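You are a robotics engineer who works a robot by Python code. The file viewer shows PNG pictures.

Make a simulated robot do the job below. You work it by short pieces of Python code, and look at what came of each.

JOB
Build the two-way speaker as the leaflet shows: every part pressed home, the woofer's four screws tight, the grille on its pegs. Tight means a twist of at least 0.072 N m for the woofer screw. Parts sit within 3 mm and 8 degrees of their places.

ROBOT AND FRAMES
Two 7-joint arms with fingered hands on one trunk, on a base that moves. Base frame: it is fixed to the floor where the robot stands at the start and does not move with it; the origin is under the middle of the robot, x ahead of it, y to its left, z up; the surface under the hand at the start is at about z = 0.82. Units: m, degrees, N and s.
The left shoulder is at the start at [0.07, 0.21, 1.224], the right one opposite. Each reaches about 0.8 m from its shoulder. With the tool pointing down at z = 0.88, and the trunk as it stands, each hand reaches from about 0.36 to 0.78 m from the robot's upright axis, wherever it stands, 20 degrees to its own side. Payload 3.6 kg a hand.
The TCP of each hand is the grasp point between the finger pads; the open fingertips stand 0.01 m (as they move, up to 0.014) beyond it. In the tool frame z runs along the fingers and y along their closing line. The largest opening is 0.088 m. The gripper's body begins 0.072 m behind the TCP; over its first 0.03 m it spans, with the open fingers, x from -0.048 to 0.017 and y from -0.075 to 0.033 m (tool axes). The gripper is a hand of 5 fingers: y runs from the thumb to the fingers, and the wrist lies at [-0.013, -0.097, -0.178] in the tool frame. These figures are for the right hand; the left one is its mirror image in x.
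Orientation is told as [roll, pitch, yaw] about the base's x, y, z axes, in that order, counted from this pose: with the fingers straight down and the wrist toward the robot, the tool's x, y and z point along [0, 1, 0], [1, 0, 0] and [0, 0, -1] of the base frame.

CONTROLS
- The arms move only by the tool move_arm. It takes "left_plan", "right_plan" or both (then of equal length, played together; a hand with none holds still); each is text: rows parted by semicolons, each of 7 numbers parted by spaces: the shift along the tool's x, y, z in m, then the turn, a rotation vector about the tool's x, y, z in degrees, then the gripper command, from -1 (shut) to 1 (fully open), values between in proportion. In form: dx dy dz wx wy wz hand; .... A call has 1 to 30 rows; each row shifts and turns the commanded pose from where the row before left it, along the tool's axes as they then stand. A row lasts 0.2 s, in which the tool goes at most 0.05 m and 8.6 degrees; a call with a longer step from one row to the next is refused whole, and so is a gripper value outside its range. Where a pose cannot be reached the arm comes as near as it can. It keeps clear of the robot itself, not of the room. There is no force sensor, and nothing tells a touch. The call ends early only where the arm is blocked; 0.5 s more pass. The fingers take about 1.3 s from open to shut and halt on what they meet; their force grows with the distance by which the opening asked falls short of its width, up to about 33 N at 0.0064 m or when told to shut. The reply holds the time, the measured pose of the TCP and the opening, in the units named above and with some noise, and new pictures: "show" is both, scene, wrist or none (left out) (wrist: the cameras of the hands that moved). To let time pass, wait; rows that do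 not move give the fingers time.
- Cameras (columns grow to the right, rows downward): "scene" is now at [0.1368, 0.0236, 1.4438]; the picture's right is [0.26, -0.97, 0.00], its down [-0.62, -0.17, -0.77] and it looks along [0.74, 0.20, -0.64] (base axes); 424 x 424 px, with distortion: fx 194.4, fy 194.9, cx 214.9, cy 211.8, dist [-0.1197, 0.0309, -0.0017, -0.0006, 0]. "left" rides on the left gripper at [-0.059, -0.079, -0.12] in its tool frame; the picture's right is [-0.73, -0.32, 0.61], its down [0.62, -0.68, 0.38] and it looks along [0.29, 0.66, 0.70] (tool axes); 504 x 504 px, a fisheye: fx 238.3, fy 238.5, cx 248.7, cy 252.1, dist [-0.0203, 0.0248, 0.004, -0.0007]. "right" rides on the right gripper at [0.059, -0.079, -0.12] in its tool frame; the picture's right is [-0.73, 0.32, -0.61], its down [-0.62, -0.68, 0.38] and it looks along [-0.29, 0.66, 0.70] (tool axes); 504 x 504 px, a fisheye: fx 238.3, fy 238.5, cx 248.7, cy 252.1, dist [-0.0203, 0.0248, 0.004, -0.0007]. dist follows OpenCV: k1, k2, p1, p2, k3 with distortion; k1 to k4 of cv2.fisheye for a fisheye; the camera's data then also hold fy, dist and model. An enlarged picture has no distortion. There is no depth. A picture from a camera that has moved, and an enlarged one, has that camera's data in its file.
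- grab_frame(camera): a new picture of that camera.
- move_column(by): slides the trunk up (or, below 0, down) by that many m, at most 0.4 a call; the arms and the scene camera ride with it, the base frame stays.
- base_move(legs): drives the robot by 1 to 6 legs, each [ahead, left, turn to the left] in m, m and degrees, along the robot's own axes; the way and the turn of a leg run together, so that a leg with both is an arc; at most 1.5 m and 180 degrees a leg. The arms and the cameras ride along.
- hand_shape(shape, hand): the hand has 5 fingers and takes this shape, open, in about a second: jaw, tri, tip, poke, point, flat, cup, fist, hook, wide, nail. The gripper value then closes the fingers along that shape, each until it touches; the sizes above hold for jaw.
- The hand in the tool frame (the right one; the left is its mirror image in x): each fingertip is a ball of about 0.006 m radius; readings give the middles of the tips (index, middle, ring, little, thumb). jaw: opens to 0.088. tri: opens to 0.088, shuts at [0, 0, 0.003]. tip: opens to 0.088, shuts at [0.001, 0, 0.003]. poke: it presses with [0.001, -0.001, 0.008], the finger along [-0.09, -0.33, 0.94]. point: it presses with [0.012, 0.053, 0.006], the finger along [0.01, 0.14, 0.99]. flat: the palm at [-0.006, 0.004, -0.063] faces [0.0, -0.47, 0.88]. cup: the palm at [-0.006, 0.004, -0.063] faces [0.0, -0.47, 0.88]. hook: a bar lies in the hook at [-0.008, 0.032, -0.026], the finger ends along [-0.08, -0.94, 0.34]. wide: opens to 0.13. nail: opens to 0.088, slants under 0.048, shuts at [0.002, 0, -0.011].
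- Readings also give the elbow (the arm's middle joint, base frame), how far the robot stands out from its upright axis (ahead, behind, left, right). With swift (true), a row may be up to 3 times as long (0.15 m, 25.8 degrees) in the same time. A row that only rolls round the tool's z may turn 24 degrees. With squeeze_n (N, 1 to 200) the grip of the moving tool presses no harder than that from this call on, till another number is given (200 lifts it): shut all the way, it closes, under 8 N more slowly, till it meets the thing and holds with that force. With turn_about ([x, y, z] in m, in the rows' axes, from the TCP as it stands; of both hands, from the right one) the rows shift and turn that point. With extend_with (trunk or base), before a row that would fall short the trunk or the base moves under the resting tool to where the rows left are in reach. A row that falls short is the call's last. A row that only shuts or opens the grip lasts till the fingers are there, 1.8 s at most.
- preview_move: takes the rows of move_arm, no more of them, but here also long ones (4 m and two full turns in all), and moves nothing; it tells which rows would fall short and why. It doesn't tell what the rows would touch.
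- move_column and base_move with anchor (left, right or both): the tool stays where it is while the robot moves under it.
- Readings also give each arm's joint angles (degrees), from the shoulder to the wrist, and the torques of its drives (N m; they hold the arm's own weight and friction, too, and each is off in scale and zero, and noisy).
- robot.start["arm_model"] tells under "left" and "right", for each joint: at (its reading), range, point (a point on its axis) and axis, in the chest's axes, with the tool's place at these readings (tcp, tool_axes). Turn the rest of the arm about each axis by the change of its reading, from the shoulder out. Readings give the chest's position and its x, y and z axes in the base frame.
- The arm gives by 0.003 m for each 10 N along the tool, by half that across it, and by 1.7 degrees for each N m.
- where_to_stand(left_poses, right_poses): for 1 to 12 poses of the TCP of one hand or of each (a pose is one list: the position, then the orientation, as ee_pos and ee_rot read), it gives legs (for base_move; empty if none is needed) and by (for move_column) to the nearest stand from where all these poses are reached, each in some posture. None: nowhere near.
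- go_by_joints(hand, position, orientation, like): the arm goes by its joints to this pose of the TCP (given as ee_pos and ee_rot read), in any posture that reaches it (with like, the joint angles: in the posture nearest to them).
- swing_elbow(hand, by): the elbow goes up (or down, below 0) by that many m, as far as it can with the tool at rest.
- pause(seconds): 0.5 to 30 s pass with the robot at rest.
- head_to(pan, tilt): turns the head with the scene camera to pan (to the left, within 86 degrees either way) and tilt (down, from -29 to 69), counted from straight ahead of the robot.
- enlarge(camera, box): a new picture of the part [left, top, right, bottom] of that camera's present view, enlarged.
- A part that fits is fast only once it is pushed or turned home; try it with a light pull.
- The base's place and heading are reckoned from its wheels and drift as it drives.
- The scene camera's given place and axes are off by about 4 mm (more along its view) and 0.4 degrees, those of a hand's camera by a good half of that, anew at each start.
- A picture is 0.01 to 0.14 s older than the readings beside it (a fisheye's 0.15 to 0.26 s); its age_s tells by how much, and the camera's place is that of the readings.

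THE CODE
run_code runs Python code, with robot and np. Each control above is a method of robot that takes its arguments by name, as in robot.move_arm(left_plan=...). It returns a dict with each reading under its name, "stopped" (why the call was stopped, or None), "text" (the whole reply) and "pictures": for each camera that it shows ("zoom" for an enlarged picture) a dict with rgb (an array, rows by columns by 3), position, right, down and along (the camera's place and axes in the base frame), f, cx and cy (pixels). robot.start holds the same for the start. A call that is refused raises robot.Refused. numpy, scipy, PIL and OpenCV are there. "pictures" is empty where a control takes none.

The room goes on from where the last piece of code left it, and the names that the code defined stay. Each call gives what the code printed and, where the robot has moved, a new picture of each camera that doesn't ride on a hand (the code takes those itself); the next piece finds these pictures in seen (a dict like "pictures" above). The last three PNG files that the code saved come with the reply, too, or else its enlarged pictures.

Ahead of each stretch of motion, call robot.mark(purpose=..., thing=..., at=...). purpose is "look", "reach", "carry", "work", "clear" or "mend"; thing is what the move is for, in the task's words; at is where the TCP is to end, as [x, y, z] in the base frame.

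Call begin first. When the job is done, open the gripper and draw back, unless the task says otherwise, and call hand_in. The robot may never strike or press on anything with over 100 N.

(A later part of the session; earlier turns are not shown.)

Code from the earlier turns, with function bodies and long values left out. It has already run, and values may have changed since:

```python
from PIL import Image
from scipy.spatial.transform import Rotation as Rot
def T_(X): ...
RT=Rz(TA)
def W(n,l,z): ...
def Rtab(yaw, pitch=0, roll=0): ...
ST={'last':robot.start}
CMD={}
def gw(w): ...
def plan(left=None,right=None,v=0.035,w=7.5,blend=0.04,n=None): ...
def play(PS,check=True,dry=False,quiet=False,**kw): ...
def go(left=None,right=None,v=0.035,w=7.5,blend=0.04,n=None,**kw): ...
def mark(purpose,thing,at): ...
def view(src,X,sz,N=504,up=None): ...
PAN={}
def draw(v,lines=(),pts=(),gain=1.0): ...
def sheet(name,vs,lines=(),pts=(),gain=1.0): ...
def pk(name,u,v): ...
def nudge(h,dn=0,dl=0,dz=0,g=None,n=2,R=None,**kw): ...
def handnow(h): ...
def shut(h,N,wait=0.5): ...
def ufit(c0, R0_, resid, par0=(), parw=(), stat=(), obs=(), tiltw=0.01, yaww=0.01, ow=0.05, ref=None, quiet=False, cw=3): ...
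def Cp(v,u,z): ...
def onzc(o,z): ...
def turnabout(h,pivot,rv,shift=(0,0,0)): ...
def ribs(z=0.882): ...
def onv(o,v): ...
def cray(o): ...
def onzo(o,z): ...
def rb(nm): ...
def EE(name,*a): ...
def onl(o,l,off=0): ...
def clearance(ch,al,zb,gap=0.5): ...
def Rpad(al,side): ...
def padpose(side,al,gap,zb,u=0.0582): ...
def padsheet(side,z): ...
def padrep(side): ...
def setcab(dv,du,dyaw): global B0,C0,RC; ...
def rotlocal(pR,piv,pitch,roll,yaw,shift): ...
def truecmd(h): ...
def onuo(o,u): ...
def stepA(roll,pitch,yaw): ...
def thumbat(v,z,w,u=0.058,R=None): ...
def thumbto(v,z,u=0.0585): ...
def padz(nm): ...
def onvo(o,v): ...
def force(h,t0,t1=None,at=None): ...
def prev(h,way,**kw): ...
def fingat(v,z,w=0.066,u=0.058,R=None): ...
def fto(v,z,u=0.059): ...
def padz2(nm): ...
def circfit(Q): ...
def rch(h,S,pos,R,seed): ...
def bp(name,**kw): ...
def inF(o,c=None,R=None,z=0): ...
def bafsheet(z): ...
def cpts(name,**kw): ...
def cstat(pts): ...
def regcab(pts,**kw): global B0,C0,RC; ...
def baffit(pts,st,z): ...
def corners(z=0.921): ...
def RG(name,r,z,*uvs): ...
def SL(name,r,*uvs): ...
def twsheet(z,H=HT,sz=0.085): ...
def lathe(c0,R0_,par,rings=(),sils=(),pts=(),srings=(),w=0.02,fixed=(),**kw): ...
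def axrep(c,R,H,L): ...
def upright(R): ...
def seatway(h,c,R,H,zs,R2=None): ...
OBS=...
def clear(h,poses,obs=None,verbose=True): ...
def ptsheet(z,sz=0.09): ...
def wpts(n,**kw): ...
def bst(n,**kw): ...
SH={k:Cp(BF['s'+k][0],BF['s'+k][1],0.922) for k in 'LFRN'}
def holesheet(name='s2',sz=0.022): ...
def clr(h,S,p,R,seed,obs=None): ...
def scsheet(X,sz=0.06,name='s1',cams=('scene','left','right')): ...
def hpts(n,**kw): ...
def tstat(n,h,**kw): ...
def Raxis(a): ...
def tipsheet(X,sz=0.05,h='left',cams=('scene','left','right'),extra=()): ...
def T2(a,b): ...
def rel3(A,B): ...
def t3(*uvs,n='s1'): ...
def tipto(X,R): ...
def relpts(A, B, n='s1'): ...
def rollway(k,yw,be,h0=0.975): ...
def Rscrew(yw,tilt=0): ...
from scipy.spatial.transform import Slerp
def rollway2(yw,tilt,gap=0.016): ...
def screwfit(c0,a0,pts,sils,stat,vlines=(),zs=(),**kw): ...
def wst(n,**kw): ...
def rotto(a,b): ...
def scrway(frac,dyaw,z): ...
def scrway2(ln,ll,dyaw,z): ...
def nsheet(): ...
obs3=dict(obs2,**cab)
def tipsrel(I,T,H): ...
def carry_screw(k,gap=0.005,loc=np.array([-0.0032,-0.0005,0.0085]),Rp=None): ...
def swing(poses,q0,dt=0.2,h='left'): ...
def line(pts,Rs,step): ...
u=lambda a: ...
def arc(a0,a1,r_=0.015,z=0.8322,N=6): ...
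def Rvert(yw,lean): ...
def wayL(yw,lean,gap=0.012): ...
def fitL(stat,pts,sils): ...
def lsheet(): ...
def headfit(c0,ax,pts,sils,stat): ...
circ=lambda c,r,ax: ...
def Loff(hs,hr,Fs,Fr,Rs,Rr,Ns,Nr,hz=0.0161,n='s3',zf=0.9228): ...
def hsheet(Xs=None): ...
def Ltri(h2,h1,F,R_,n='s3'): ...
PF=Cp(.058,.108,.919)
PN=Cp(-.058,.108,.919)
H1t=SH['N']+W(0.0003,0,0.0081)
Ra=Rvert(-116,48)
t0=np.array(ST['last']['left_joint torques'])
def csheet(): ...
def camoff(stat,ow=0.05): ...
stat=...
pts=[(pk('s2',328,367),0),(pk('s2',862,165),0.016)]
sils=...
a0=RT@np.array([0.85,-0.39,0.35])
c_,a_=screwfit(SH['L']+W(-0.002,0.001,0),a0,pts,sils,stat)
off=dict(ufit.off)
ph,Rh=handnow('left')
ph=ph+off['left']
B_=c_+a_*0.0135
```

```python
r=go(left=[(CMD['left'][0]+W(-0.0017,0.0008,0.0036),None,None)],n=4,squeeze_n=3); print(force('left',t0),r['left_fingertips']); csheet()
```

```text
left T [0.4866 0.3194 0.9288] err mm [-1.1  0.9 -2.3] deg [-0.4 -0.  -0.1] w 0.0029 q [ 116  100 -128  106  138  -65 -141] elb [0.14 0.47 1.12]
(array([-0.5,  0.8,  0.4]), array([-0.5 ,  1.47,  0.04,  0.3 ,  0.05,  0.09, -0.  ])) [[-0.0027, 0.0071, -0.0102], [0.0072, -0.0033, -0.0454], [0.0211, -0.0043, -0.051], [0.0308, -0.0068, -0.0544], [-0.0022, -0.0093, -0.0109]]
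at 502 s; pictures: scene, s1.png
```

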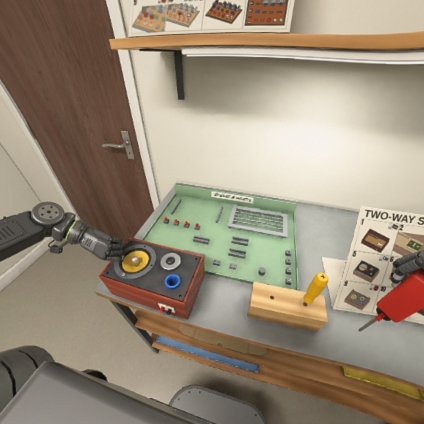

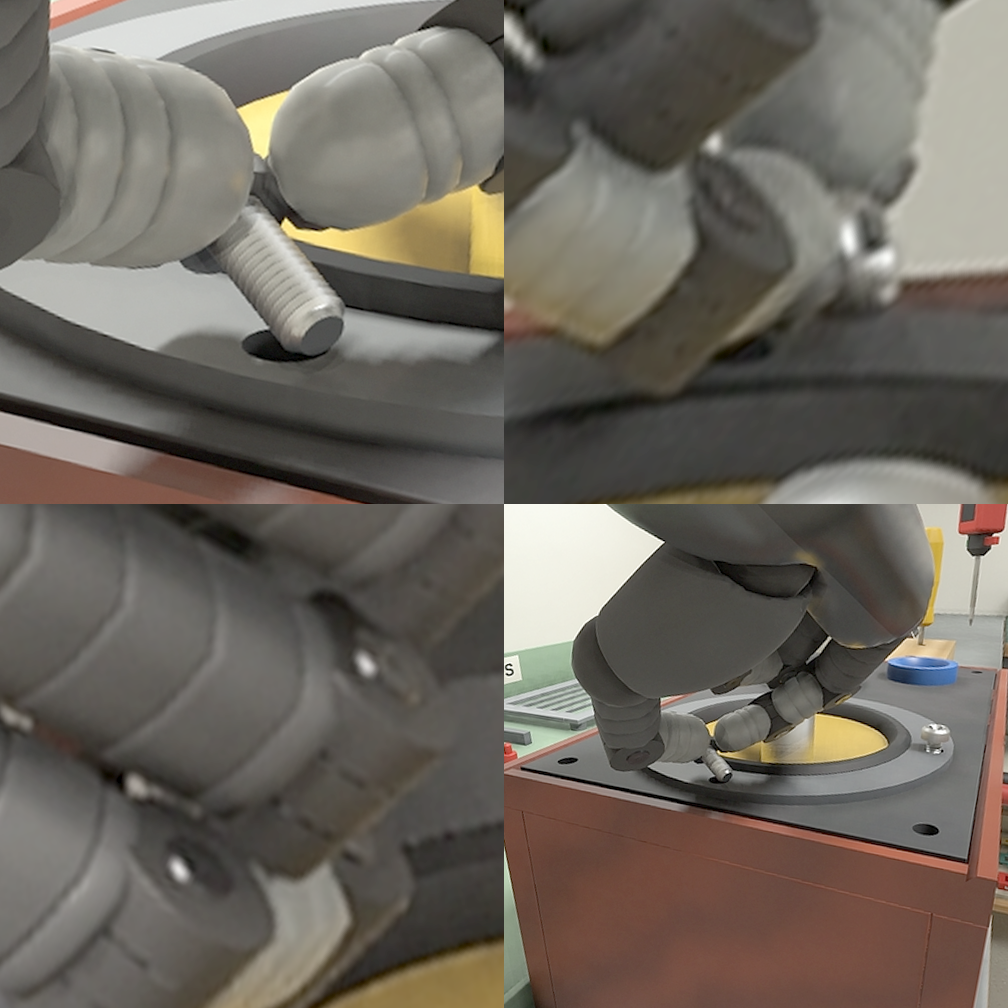

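```python
TL=(c_-ph)@Rh; AXL=a_@Rh; print(TL,AXL)
dL=W(-0.0004,0.0018,-0.0007)
Rb=Rvert(-114,28); Pb=SH['L']+W(0.0003,0,0.0045)-Rb@TL-dL
r=go(left=[(Pb,Rb,None)],v=0.004,w=2.5); print(r['left_fingertips'])
def dsheet(z=0.007):
    Xs=SH['L']+W(0.003,-0.001,z)
    sheet('s1',[view('left',Xs,0.026),view('right',Xs+[0,0,0.001],0.026),view('scene',Xs+[0,0,0.008],0.03),view('left',SH['L']+W(-0.01,-0.01,0),0.15)],gain=1.7)
    vs=[view('left',PF,0.024,336),view('left',PN,0.024,336),view('left',H1t,0.024,336),view('right',PF,0.024,336),view('right',SH['R'],0.024,336),view('right',H1t,0.024,336),view('scene',PF+[0,0,0.005],0.024,336),view('scene',SH['R']+[0,0,0.005],0.024,336),view('scene',H1t+[0,0,0.005],0.024,336)]
    im=Image.new('RGB',(336*3,336*3))
    for i,v_ in enumerate(vs): im.paste(draw(v_,[],[],1.5),((i%3)*336,(i//3)*336))
    im.save('s2.png'); PAN['s2']=(vs,336,3)
dsheet()
```

```text
[-0.0166 -0.0017 -0.0094] [0.9308 0.0166 0.3651]
left T [0.4888 0.3182 0.9366] err mm [-1.1  1.3 -0.9] deg [-0.1  0.  -0. ] w 0.0029 q [ 116  106 -132  107  151  -57 -166] elb [0.11 0.46 1.11]
[[-0.0027, 0.0071, -0.0102], [0.0072, -0.0033, -0.0454], [0.0211, -0.0043, -0.051], [0.0308, -0.0068, -0.0544], [-0.0022, -0.0093, -0.0109]]
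at 504 s; pictures: scene, s1.png, s2.png
```

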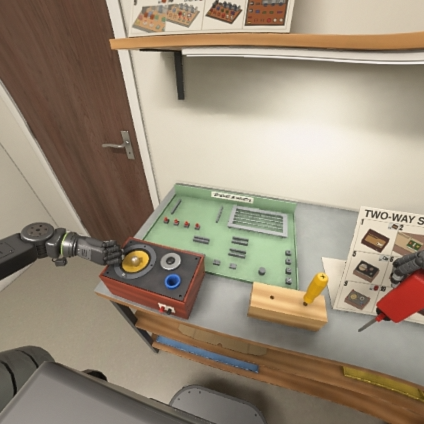

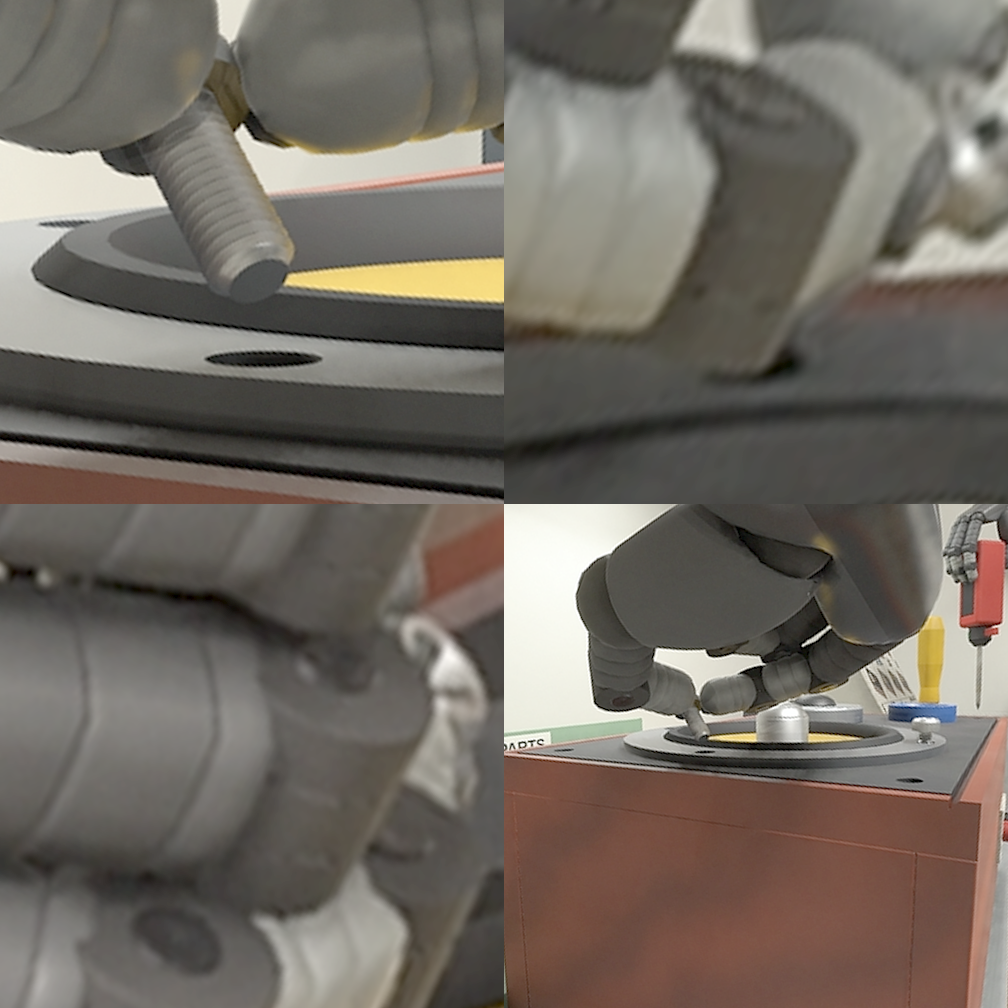

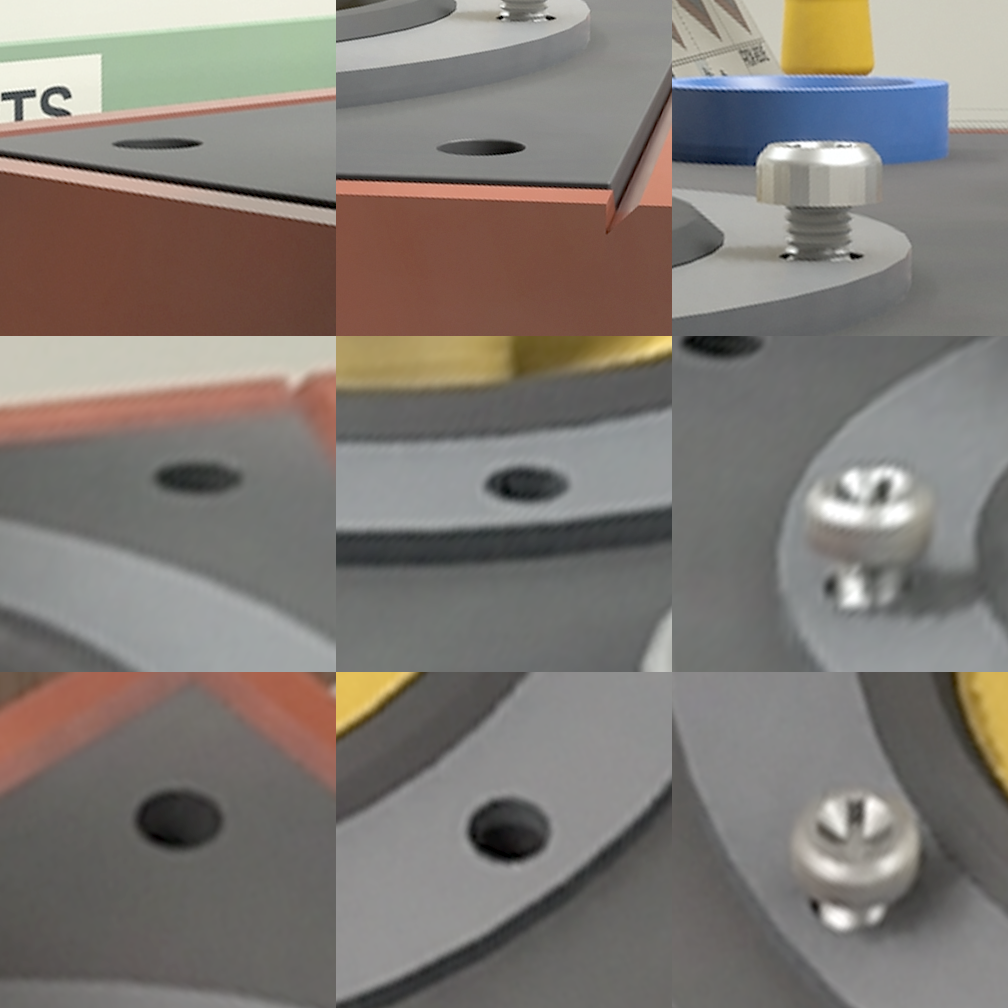

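```python
stat=[(pk('s2',157,143),PF),(pk('s2',481,147),PN),(pk('s2',820,145),H1t),(pk('s1',264,358),SH['L']),(pk('s2',199,477),PF),(pk('s2',526,484),SH['R']),(pk('s2',870,484),H1t),(pk('s2',178,820),PF),(pk('s2',510,829),SH['R']),(pk('s2',855,820),H1t)]
pts=[(pk('s1',260,281),0),(pk('s1',985,125),0.016),(pk('s1',440,657),0.016)]
sils=[(pk('s1',150,168),.0023),(pk('s1',208,275),.0023),(pk('s1',238,137),.0023),(pk('s1',290,240),.0023),(pk('s1',103,153),.0045)]
c_,a_=screwfit(SH['L']+W(0,0,0.004),Rb@AXL,pts,sils,stat); off=dict(ufit.off); print(ufit.res.round(1))
def rep():
    global ph,Rh,B_
    print('tip rel L',((c_-SH['L'])@RT*1000).round(1),'axis',(a_@RT).round(3),np.degrees(np.arccos(a_[2])).round(1),np.degrees(np.arctan2((a_@RT)[1],(a_@RT)[0])).round(1))
    ph,Rh=handnow('left'); ph=ph+off['left']; B_=c_+a_*0.0135
    print('band rel L',((B_-SH['L'])@RT*1000).round(1),'band in tool',((B_-ph)@Rh*1000).round(1),(a_@Rh).round(2),'true-cmd',((ph-CMD['left'][0])@RT*1000).round(1))
rep()
```

```text
rms 0.15 max 0.39 {'left': [-1.6, 0.2, -1.4], 'right': [-1.4, -0.0, 0.3], 'scene': [0.4, 0.9, -1.2]} lean (n,l) deg [ 41.3 -16.5]
[-0.  -0.   0.  -0.   0.1  0.3 -0.1 -0.2 -0.2  0.1  0.   0.2  0.  -0.2  0.   0.1 -0.1 -0.1 -0.1  0.2  0.1  0.   0.  -0.1 -0.1 -0.1 -0.3 -0.1 -0.1  0.4  0.
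  0.  -0.1 -0.1 -0.1  0.1  0.1  0.1  0.2  0.3  0.3 -0.2 -0.2 -0.2]
tip rel L [ 1.4 -1.5  3.9] axis [ 0.66  -0.285  0.695] 46.0 -23.3
band rel L [10.3 -5.4 13.3] band in tool [-4.1 -1.  -3.4] [ 0.95 -0.01  0.31] true-cmd [-0.4  1.6 -0.1]
at 504 s; pictures: none, as the robot has not moved
```

```python
p=CMD['left'][0]; t0=np.array(ST['last']['left_joint torques'])
r=go(left=[(p+W(-0.0018,0.0013,-0.0018),None,None),(p+W(-0.0022,0.0014,-0.0046),None,None)],n=5,blend=0.001); print(force('left',t0),r['left_fingertips'])
dsheet(0.006)
```

```text
left T [0.4875 0.32   0.9319] err mm [-0.2  1.6 -1. ] deg [-0.1  0.  -0. ] w 0.0029 q [ 115  107 -132  107  151  -58 -166] elb [0.11 0.46 1.11]
(array([-0. ,  0. , -0.3]), array([-0.29,  0.02, -0.05, -0.06,  0.04,  0.01, -0.01])) [[-0.0027, 0.0071, -0.0102], [0.0072, -0.0033, -0.0454], [0.0211, -0.0043, -0.051], [0.0308, -0.0068, -0.0544], [-0.0022, -0.0093, -0.0109]]
at 505 s; pictures: scene, s1.png, s2.png
```

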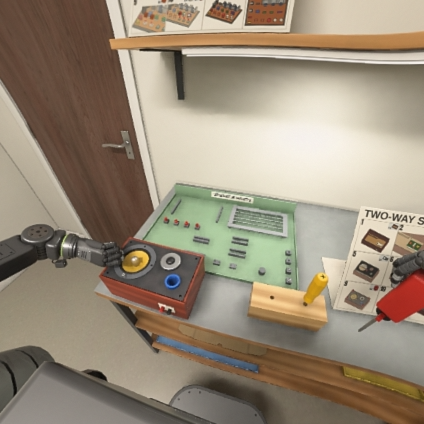

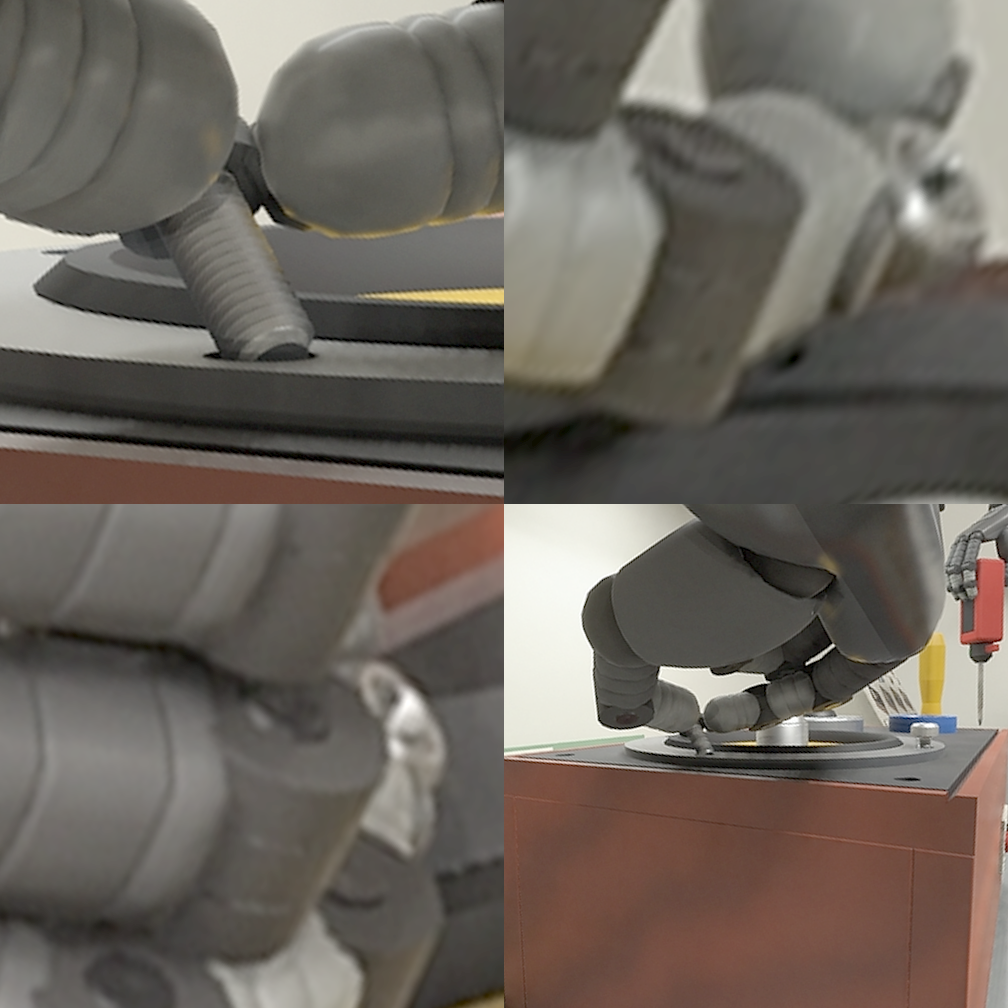

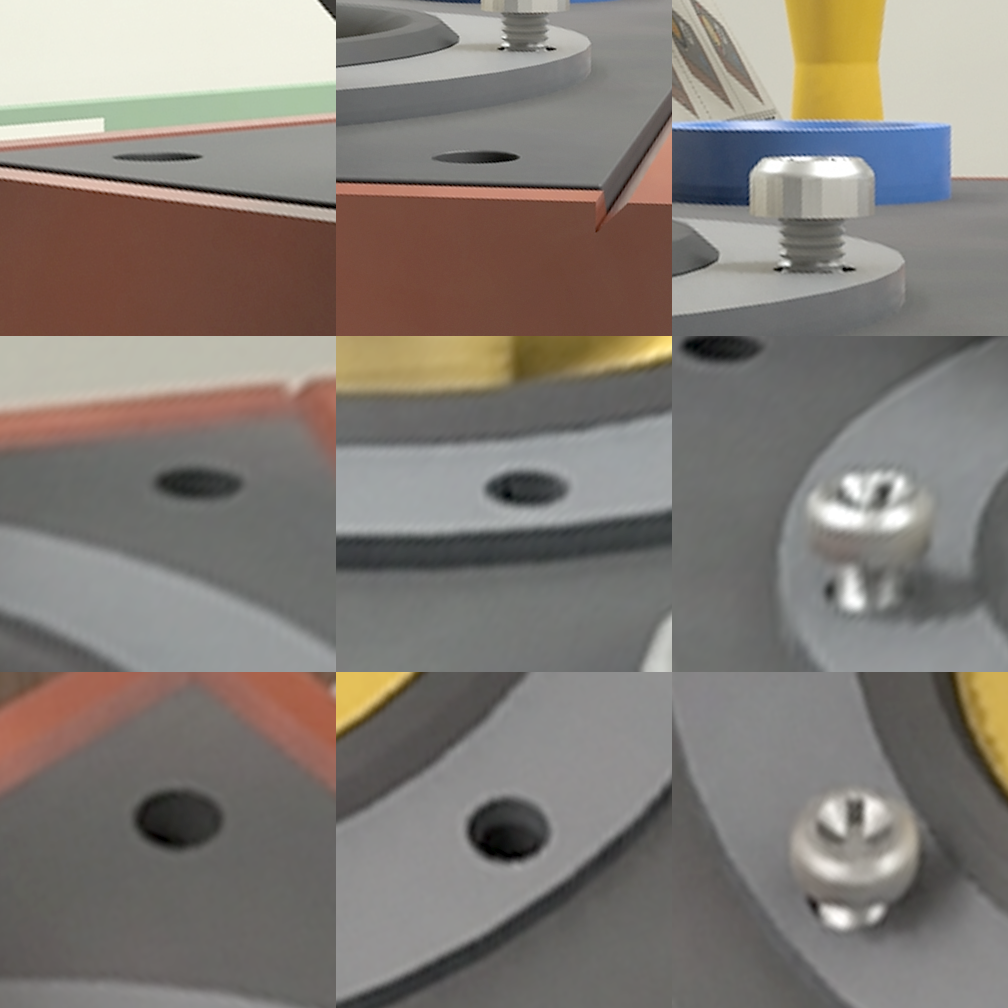

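```python
TL=np.array([-0.0168,-0.0012,-0.0084])
p,R=CMD['left']; tipc=p+R@TL
Rc1=Rvert(-112,19); Rc2_=Rvert(-109,10)
way=[(tipc+W(0.0002,0.0002,-0.0012)-Rc1@TL,Rc1,None),(tipc+W(0.0003,0.0003,-0.0022)-Rc2_@TL,Rc2_,None)]
print(prev('left',way))
r=go(left=way,v=0.004,w=2.5,blend=0.001); print(force('left',t0),r['left_fingertips'])
dsheet(0.008)
```

```text
every row is in reach
left T [0.4823 0.3219 0.9345] err mm [-2.5  0.8 -0.4] deg [-0.2 -0.  -0.1] w 0.0028 q [ 141  129 -145  107  141  -64 -172] elb [0.06 0.41 1.  ]
(array([ 3.7, -4.2, -1.2]), array([-2.27, -2.3 ,  0.43,  0.49, -0.  ,  0.08,  0.06])) [[-0.0027, 0.0071, -0.0102], [0.0072, -0.0033, -0.0454], [0.0211, -0.0043, -0.051], [0.0308, -0.0068, -0.0544], [-0.0022, -0.0093, -0.0109]]
at 508 s; pictures: scene, s1.png, s2.png
```

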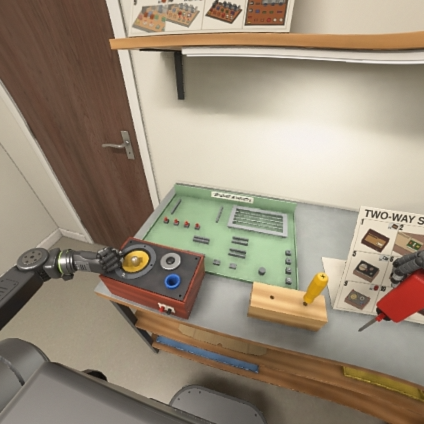

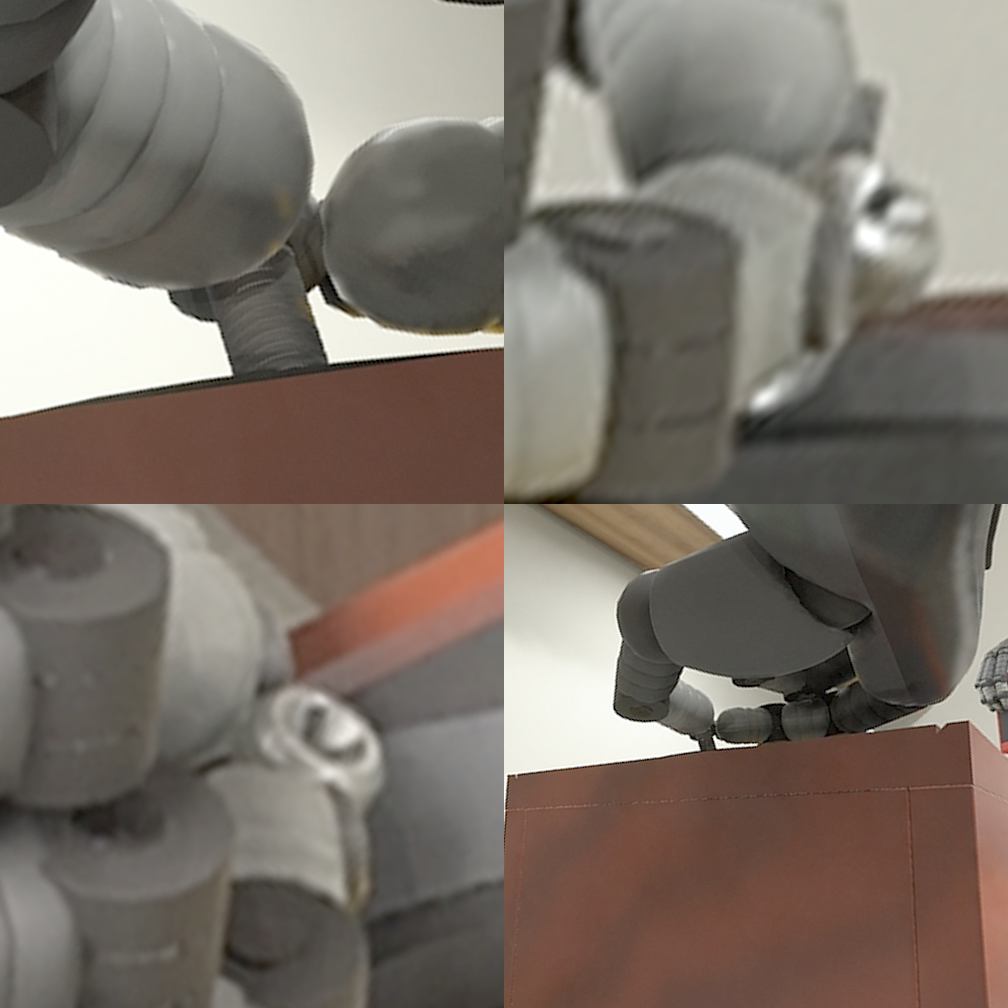

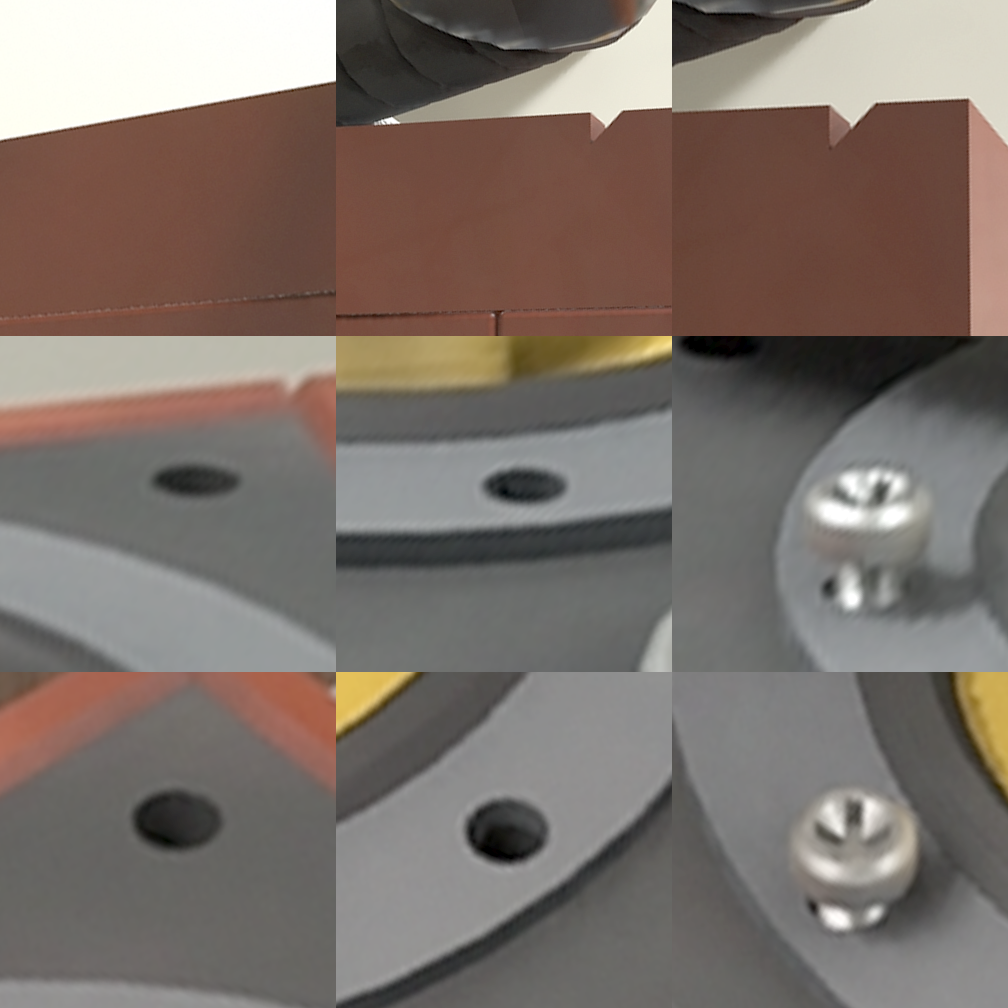

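```python
KF=Cp(0.0748,0.1245,0.9192); KN=Cp(-0.0748,0.1245,0.9192)
stat=[(pk('s2',968,100),KN),(pk('s1',508,775),KF),(pk('s2',196,479),PF),(pk('s2',524,485),SH['R']),(pk('s2',868,484),H1t),(pk('s2',177,820),PF),(pk('s2',508,829),SH['R']),(pk('s2',853,820),H1t)]
pts=[(pk('s1',888,207),0.016),(pk('s1',325,727),0.016)]
sils=[(pk('s1',218,325),.0023),(pk('s1',233,375),.0023),(pk('s1',305,292),.0023),(pk('s1',327,363),.0023),(pk('s1',169,297),.0045),(pk('s1',808,385),.0023),(pk('s1',935,270),.0045)]
c_,a_=screwfit(SH['L']+W(-0.001,0,-0.0025),Rc2_@AXL,pts,sils,stat); off=dict(ufit.off); print(ufit.res.round(1)); rep()
```

```text
rms 0.24 max 0.65 {'right': [-1.5, -0.3, 0.5], 'scene': [0.9, 1.0, -1.5], 'left': [-0.7, 1.0, -0.0]} lean (n,l) deg [30.  -7.5]
[-0.6  0.1  0.3  0.4 -0.3 -0.1 -0.   0.2  0.3 -0.1 -0.4  0.  -0.  -0.2 -0.   0.3 -0.  -0.2 -0.1 -0.1 -0.  -0.1  0.6  0.   0.   0.1 -0.1 -0.2 -0.1  0.2  0.1
  0.1  0.3  0.2 -0.4 -0.1 -0.2]
tip rel L [-1.2 -0.9 -3. ] axis [ 0.499 -0.13   0.857] 31.1 -14.6
band rel L [ 5.6 -2.6  8.6] band in tool [-4.8 -1.  -2.7] [ 0.93 -0.04  0.36] true-cmd [-0.9  1.  -0.1]
at 508 s; pictures: none, as the robot has not moved
```

```python
t0=np.array(ST['last']['left_joint torques'])
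r=nudge('left',-0.0045,0.0022,0.0001,n=7); print(force('left',t0),r['left_fingertips'])
dsheet(0.007)
```

```text
left T [0.4786 0.3246 0.9347] err mm [-1.6  1.2 -0.3] deg [-0.4  0.  -0.1] w 0.0037 q [ 143  131 -144  107  138  -66 -170] elb [0.06 0.4  0.99]
(array([ 0.6,  0.6, -0.5]), array([-0.27,  0.09, -0.08, -0.03,  0.03,  0.02, -0.02])) [[-0.0035, 0.0075, -0.011], [0.0072, -0.0033, -0.0454], [0.0211, -0.0043, -0.051], [0.0308, -0.0068, -0.0544], [-0.0022, -0.0093, -0.0109]]
at 510 s; pictures: scene, s1.png, s2.png
```

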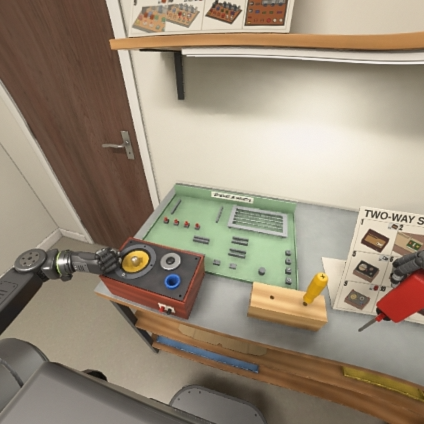

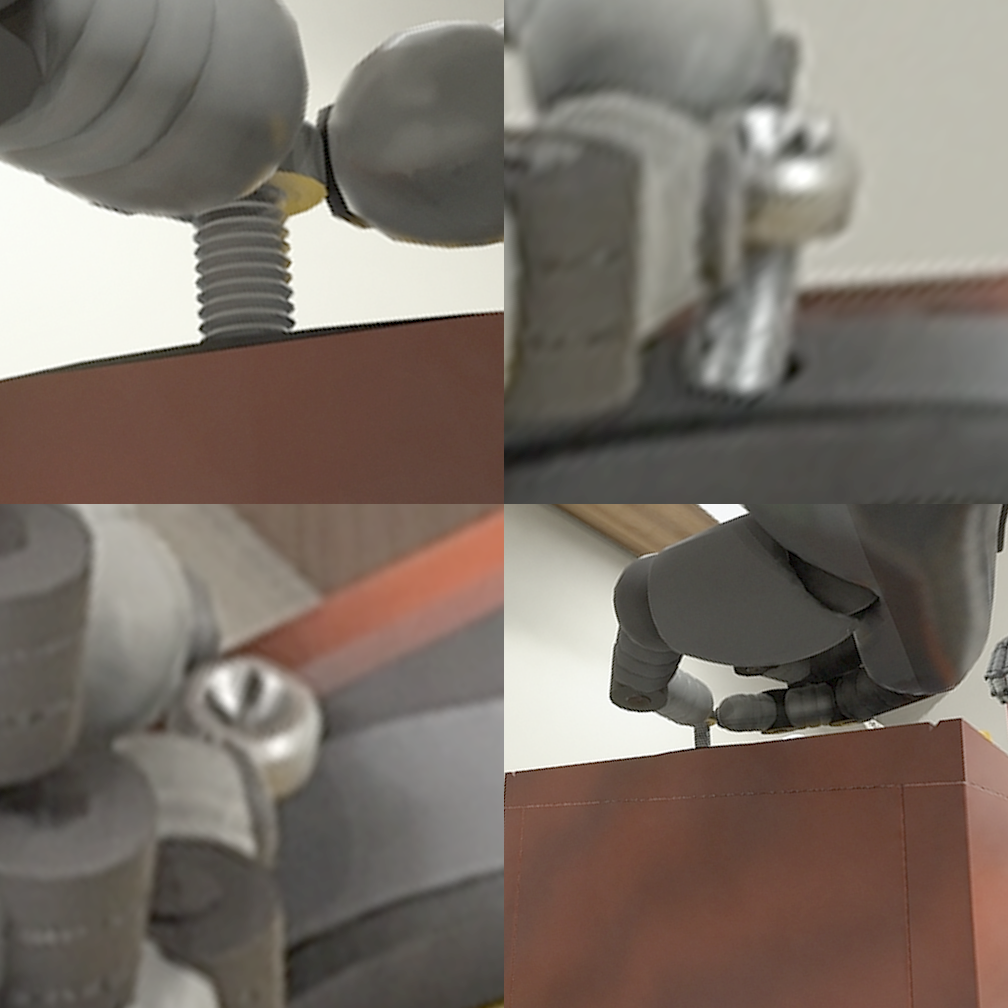

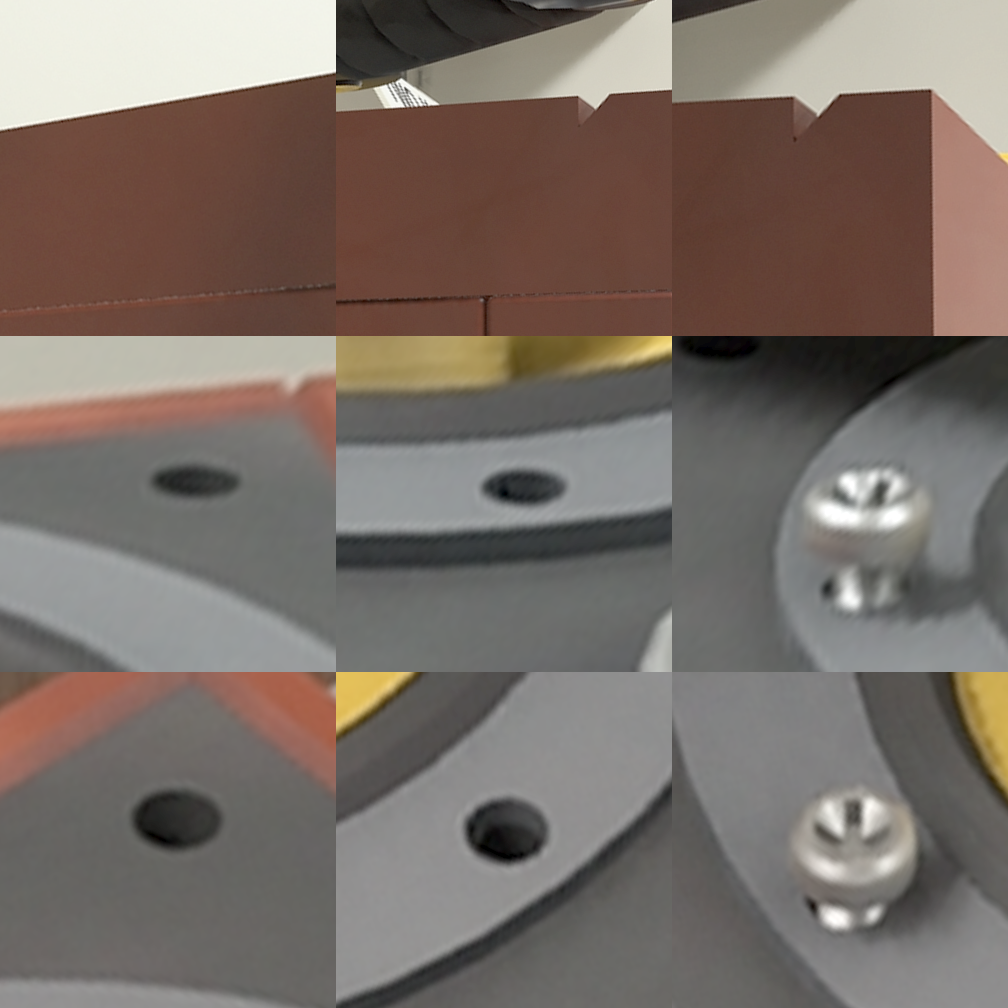

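```python
stat=[(pk('s2',932,90),KN),(pk('s1',505,771),KF),(pk('s2',195,481),PF),(pk('s2',523,487),SH['R']),(pk('s2',867,485),H1t),(pk('s2',177,820),PF),(pk('s2',506,829),SH['R']),(pk('s2',853,820),H1t),(pk('s1',745,369),SH['L'])]
pts=[(pk('s1',786,132),0.016),(pk('s1',250,688),0.016)]
sils=[(pk('s1',194,230),.0023),(pk('s1',199,330),.0023),(pk('s1',289,230),.0023),(pk('s1',296,325),.0023),(pk('s1',800,262),.0023),(pk('s1',785,365),.0023),(pk('s1',860,180),.0045),(pk('s1',323,735),.0045)]
c_,a_=screwfit(SH['L']+W(-0.0005,0,-0.003),np.array([0,0,1.]),pts,sils,stat); off=dict(ufit.off); print(ufit.res.round(1)); rep()
```

```text
rms 0.19 max 0.62 {'right': [-1.4, -0.5, 0.7], 'scene': [0.3, 0.6, -0.7], 'left': [-0.8, -0.6, -1.0]} lean (n,l) deg [ 9.4 -3.7]
[-0.1  0.1  0.2  0.1 -0.2 -0.2  0.   0.2  0.2  0.1 -0.2  0.1 -0.1  0.2 -0.   0.   0.2  0.  -0.1 -0.2 -0.1 -0.  -0.1  0.5  0.   0.1  0.1 -0.1 -0.3 -0.   0.
  0.   0.3  0.2  0.3 -0.1 -0.2 -0.2 -0.6  0.   0.1]
tip rel L [ 0.   1.  -2.7] axis [ 0.164 -0.064  0.984] 10.1 -21.3
band rel L [ 2.3  0.1 10.6] band in tool [-3.4 -1.5 -2.8] [1.   0.01 0.  ] true-cmd [-0.1  1.1  0.5]
at 510 s; pictures: none, as the robot has not moved
```

```python
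p=CMD['left'][0]
r=go(left=[(p+W(-0.0015,0.0001,-0.0004),None,None),(p+W(-0.0018,0.0001,-0.0027),None,None)],n=5,blend=0.001); print(force('left',t0),r['left_fingertips'])
Xs=SH['L']+W(0.001,0,0.006)
sheet('s1',[view('left',Xs,0.026),view('right',Xs+[0,0,0.001],0.026)],gain=1.7)
```

```text
left T [0.4765 0.324  0.9318] err mm [-1.9  0.5 -0.5] deg [-0.4  0.1 -0.1] w 0.0 q [ 142  132 -144  106  138  -66 -170] elb [0.06 0.4  0.99]
(array([ 0.5, -0.1,  0.3]), array([-0.55, -0.47,  0.11,  0.17, -0.02,  0.02, -0.  ])) [[-0.0028, 0.0044, -0.0117], [0.0072, -0.0033, -0.0454], [0.0211, -0.0043, -0.051], [0.0308, -0.0068, -0.0544], [-0.0019, -0.006, -0.0119]]
at 511 s; pictures: scene, s1.png
```

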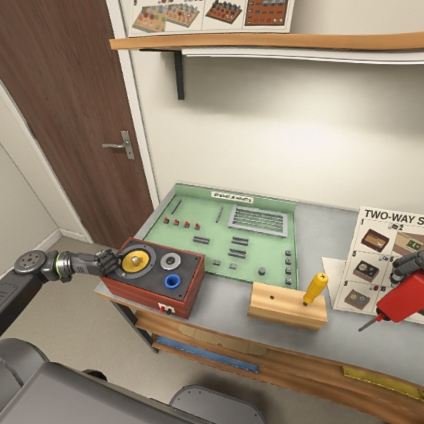

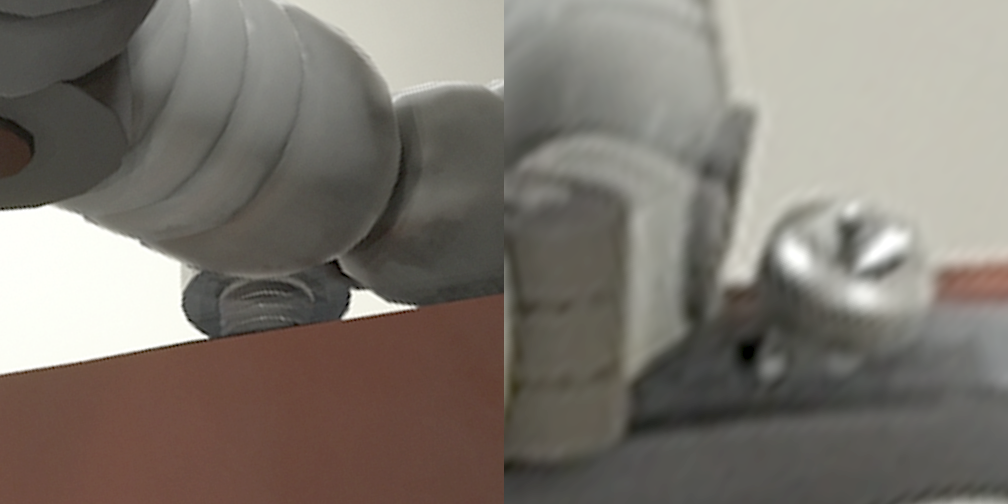

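```python
dsheet(0.005)
```

```text
at 511 s; pictures: s1.png, s2.png
```

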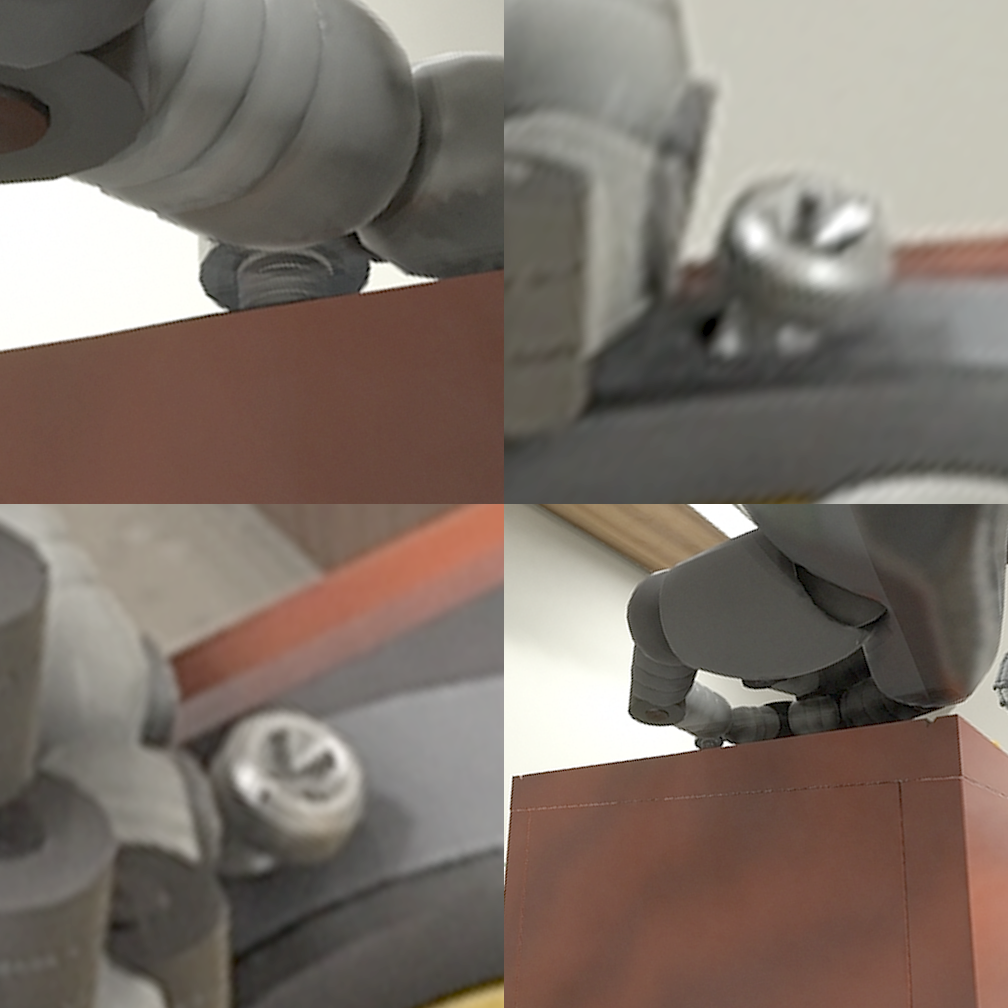

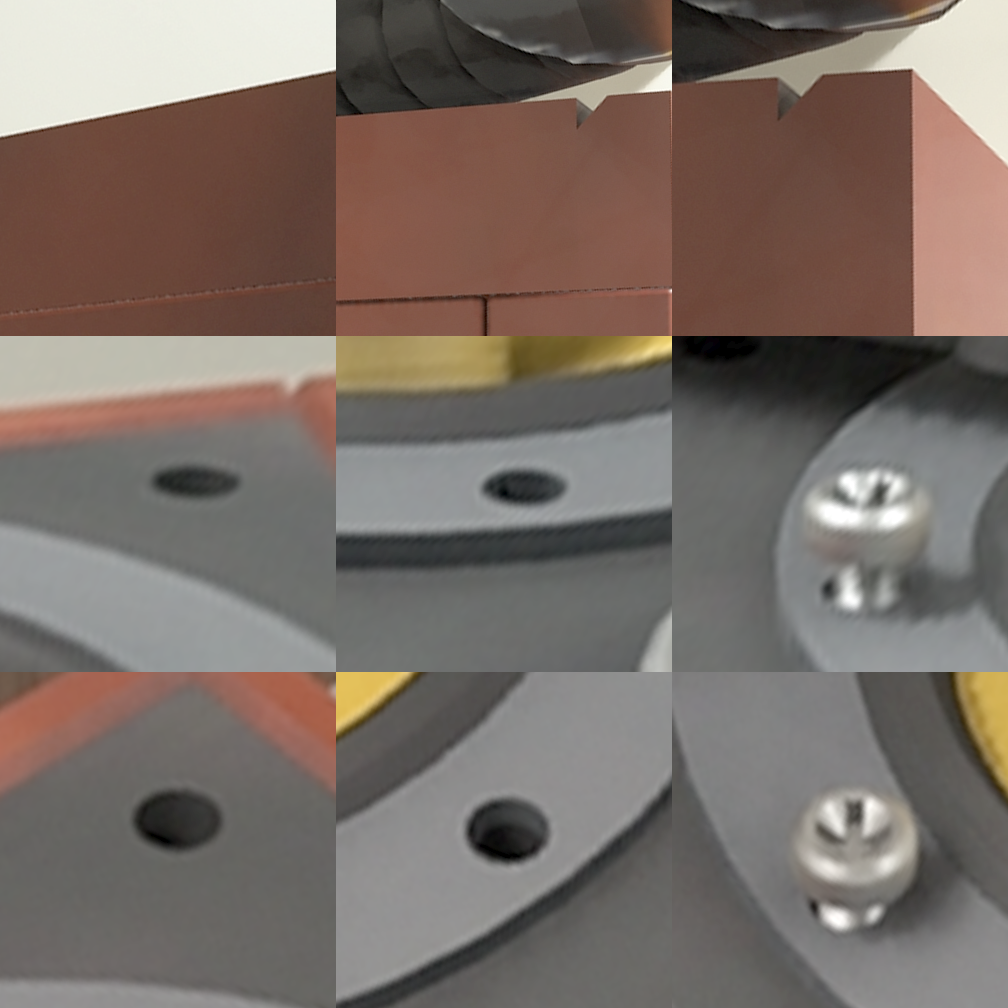

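```python
stat=[(pk('s2',912,69),KN),(pk('s1',513,776),KF),(pk('s2',195,481),PF),(pk('s2',523,487),SH['R']),(pk('s2',867,485),H1t),(pk('s2',177,820),PF),(pk('s2',508,829),SH['R']),(pk('s2',853,820),H1t),(pk('s1',755,328),SH['L'])]
pts=[(pk('s1',808,213),0.016),(pk('s1',300,762),0.016),(pk('s1',285,272),0.0118)]
sils=[(pk('s1',238,303),.0023),(pk('s1',334,293),.0023),(pk('s1',200,275),.0045),(pk('s1',370,268),.0045),(pk('s1',813,345),.0023),(pk('s1',720,335),.0023),(pk('s1',888,265),.0045),(pk('s1',720,235),.0045)]
c_,a_=screwfit(SH['L']+W(-0.002,0.001,-0.007),RT@np.array([0.3,-0.3,0.899]),pts,sils,stat); off=dict(ufit.off); print(ufit.res.round(1)); rep()
print('head top',((c_+a_*0.016-SH['L'])@RT*1000).round(1))
```

```text
rms 0.52 max 1.91 {'right': [-1.5, -0.1, 0.4], 'scene': [0.3, 0.7, -0.8], 'left': [-1.0, 1.6, -0.5]} lean (n,l) deg [ 29.3 -25.8]
[ 0.6 -0.2 -0.5 -0.1 -0.1 -0.1  0.   0.1  0.1  0.3  0.1 -0.2 -0.   1.9 -1.9 -0.5 -1.3 -0.  -0.1 -0.2 -0.  -0.   0.   0.1  0.   0.   0.7  0.1  0.1  0.2 -0.
 -0.2  0.   0.   0.   0.2  0.3  0.3 -0.1 -0.2 -0.2 -1.  -0.1 -0. ]
tip rel L [-4.1  3.7 -5.2] axis [ 0.489 -0.436  0.755] 40.9 -41.7
band rel L [ 2.5 -2.2  5. ] band in tool [-4.8  0.8  1.4] [0.85 0.26 0.47] true-cmd [-1.   2.1 -0.2]
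head top [ 3.8 -3.3  6.9]
at 511 s; pictures: none, as the robot has not moved
```

```python
p,R=CMD['left']
S3=W(0.6215+0.004,-0.166,0.842); Rp3=Rtab(-62,3)
print(obs3); print(OBS)
P3=S3+[0,0,0.016]-Rp3@np.array([-0.003,-0.0005,0.0])
sl=Slerp([0,1],Rot.from_matrix([R,Rp3]))
way=[(p+W(-0.003,0.001,0.022),sl(0.04).as_matrix(),gw(0.008)),(W(0.52,0.28,1.0),sl(0.4).as_matrix(),gw(0.011)),(W(0.60,0.10,0.98),sl(0.8).as_matrix(),None),(P3+[0,0.01,0.05],Rp3,None),(P3,Rp3,None)]
print(prev('left',way)); PS=plan(left=way,blend=0.03); print(len(PS['left']),clear('left',PS['left'][3:],obs3))
play(PS,dry=True)
```

```text
{'yellow': ((0.47, -0.21, 0.88), (0.51, -0.17, 1.012)), 'leaflet': ((0.54, -0.6, 0.82), (0.73, -0.285, 1.09)), 'block': ((0.445, -0.25, 0.82), (0.525, -0.058, 0.886)), 'cab': ((0.398, 0.092, 0.82), (0.551, 0.346, 0.922)), 'plug': ((0.465, 0.263, 0.9), (0.485, 0.284, 0.942))}
{'red': ((0.461, -0.137, 0.88), (0.509, -0.089, 1.047)), 'yellow': ((0.47, -0.21, 0.88), (0.51, -0.17, 1.012)), 'leaflet': ((0.54, -0.6, 0.82), (0.73, -0.285, 1.09)), 'block': ((0.445, -0.25, 0.82), (0.525, -0.058, 0.886)), 'cab': ((0.398, 0.092, 0.82), (0.551, 0.346, 0.93))}
every row is in reach
21 ({'yellow': (np.float64(0.034), 'cam'), 'leaflet': (np.float64(0.104), 'palm'), 'block': (np.float64(0.071), 'cam'), 'cab': (np.float64(0.06), 'cam'), 'plug': (np.float64(0.07), 'palm')}, array([ 69.,  11., -84.,  78.,  66., -48.,   6.]), array([0.45, 0.19, 1.05]))
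21 rows every row is in reach
left fingertips at the last pose, as now bent (base frame): [[0.648, 0.001, 0.871], [0.649, 0.014, 0.904], [0.658, 0.026, 0.91], [0.664, 0.033, 0.914], [0.642, 0.009, 0.871]]
at 511 s; pictures: scene
```

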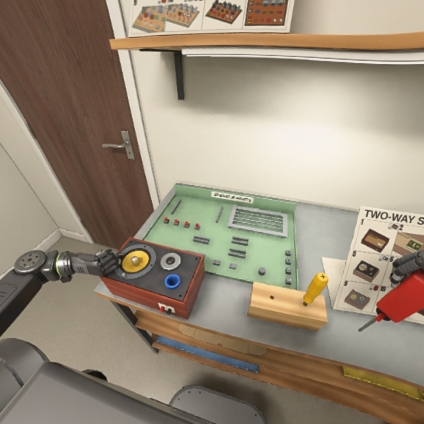

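```python
print(clear('left',PS['left'][:5],obs3)[0])
for q_ in PS['left'][:4]: print(T_(q_[0]))
mark('reach','woofer screw',P3-[0,0,0.016])
r=play(PS,squeeze_n=200)
tipsheet(S3+[0,0,0.008],0.05)
sheet('s2',[view('scene',SH['L']+[0,0,0.009],0.03),view('right',SH['L']+[0,0,0.004],0.03)],gain=1.5)
```

```text
{'yellow': (np.float64(0.443), 'palm'), 'leaflet': (np.float64(0.561), 'palm'), 'block': (np.float64(0.365), 'palm'), 'cab': (np.float64(0.018), 'palm'), 'plug': (np.float64(0.065), 'palm')}
[0.4769 0.3239 0.9438]
[0.4838 0.3162 0.9616]
[0.4938 0.3062 0.9731]
[0.5041 0.2958 0.9837]
left T [ 0.6273 -0.1642  0.8609] err mm [-1.1  0.8  2.9] deg [-0.3 -0.1 -0.2] w 0.0094 q [  92    8 -116   80   85  -25   17] elb [0.47 0.18 1.15]
Traceback (most recent call last):
  File "code433", line 5, in <module>
    tipsheet(S3+[0,0,0.008],0.05)
    ~~~~~~~~^^^^^^^^^^^^^^^^^^^^^
  File "code297", line 5, in tipsheet
    for i,v_ in enumerate(vs): im.paste(draw(v_,[ball(v_,X_) for X_ in tp],[*extra],1.3),((i%2)*504,(i//2)*504))
                                                 ~~~~^^^^^^^
  File "code38", line 4, in ball
    q=cor(v); return circ(X,r,np.array([q['right'],q['down'],q['along']]).T)
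                     ~~~~^^^^^^^^^^^^^^^^^^^^^^^^^^^^^^^^^^^^^^^^^^^^^^^^^^^
  File "code398", line 5, in <lambda>
    circ=lambda c,r,ax: c+r*(np.outer(np.cos(np.linspace(0,2*np.pi,40)),np.cross(ax,RT[:,0])/np.linalg.norm(np.cross(ax,RT[:,0])))+np.outer(np.sin(np.linspace(0,2*np.pi,40)),np.cross(ax,np.cross(ax,RT[:,0]))/np.linalg.norm(np.cross(ax,RT[:,0]))))
                        ~^~~~~~~~~~~~~~~~~~~~~~~~~~~~~~~~~~~~~~~~~~~~~~~~~~~~~~~~~~~~~~~~~~~~~~~~~~~~~~~~~~~~~~~~~~~~~~~~~~~~~~~~~~~~~~~~~~~~~~~~~~~~~~~~~~~~~~~~~~~~~~~~~~~~~~~~~~~~~~~~~~~~~~~~~~~~~~~~~~~~~~~~~~~~~~~~~~~~~~~~~~~~~~~~~~~~~~~~~~~~~
ValueError: operands could not be broadcast together with shapes (3,) (40,9)
at 517 s; pictures: scene, 3096_zoom.png, 3098_zoom.png, 3100_zoom.png
```

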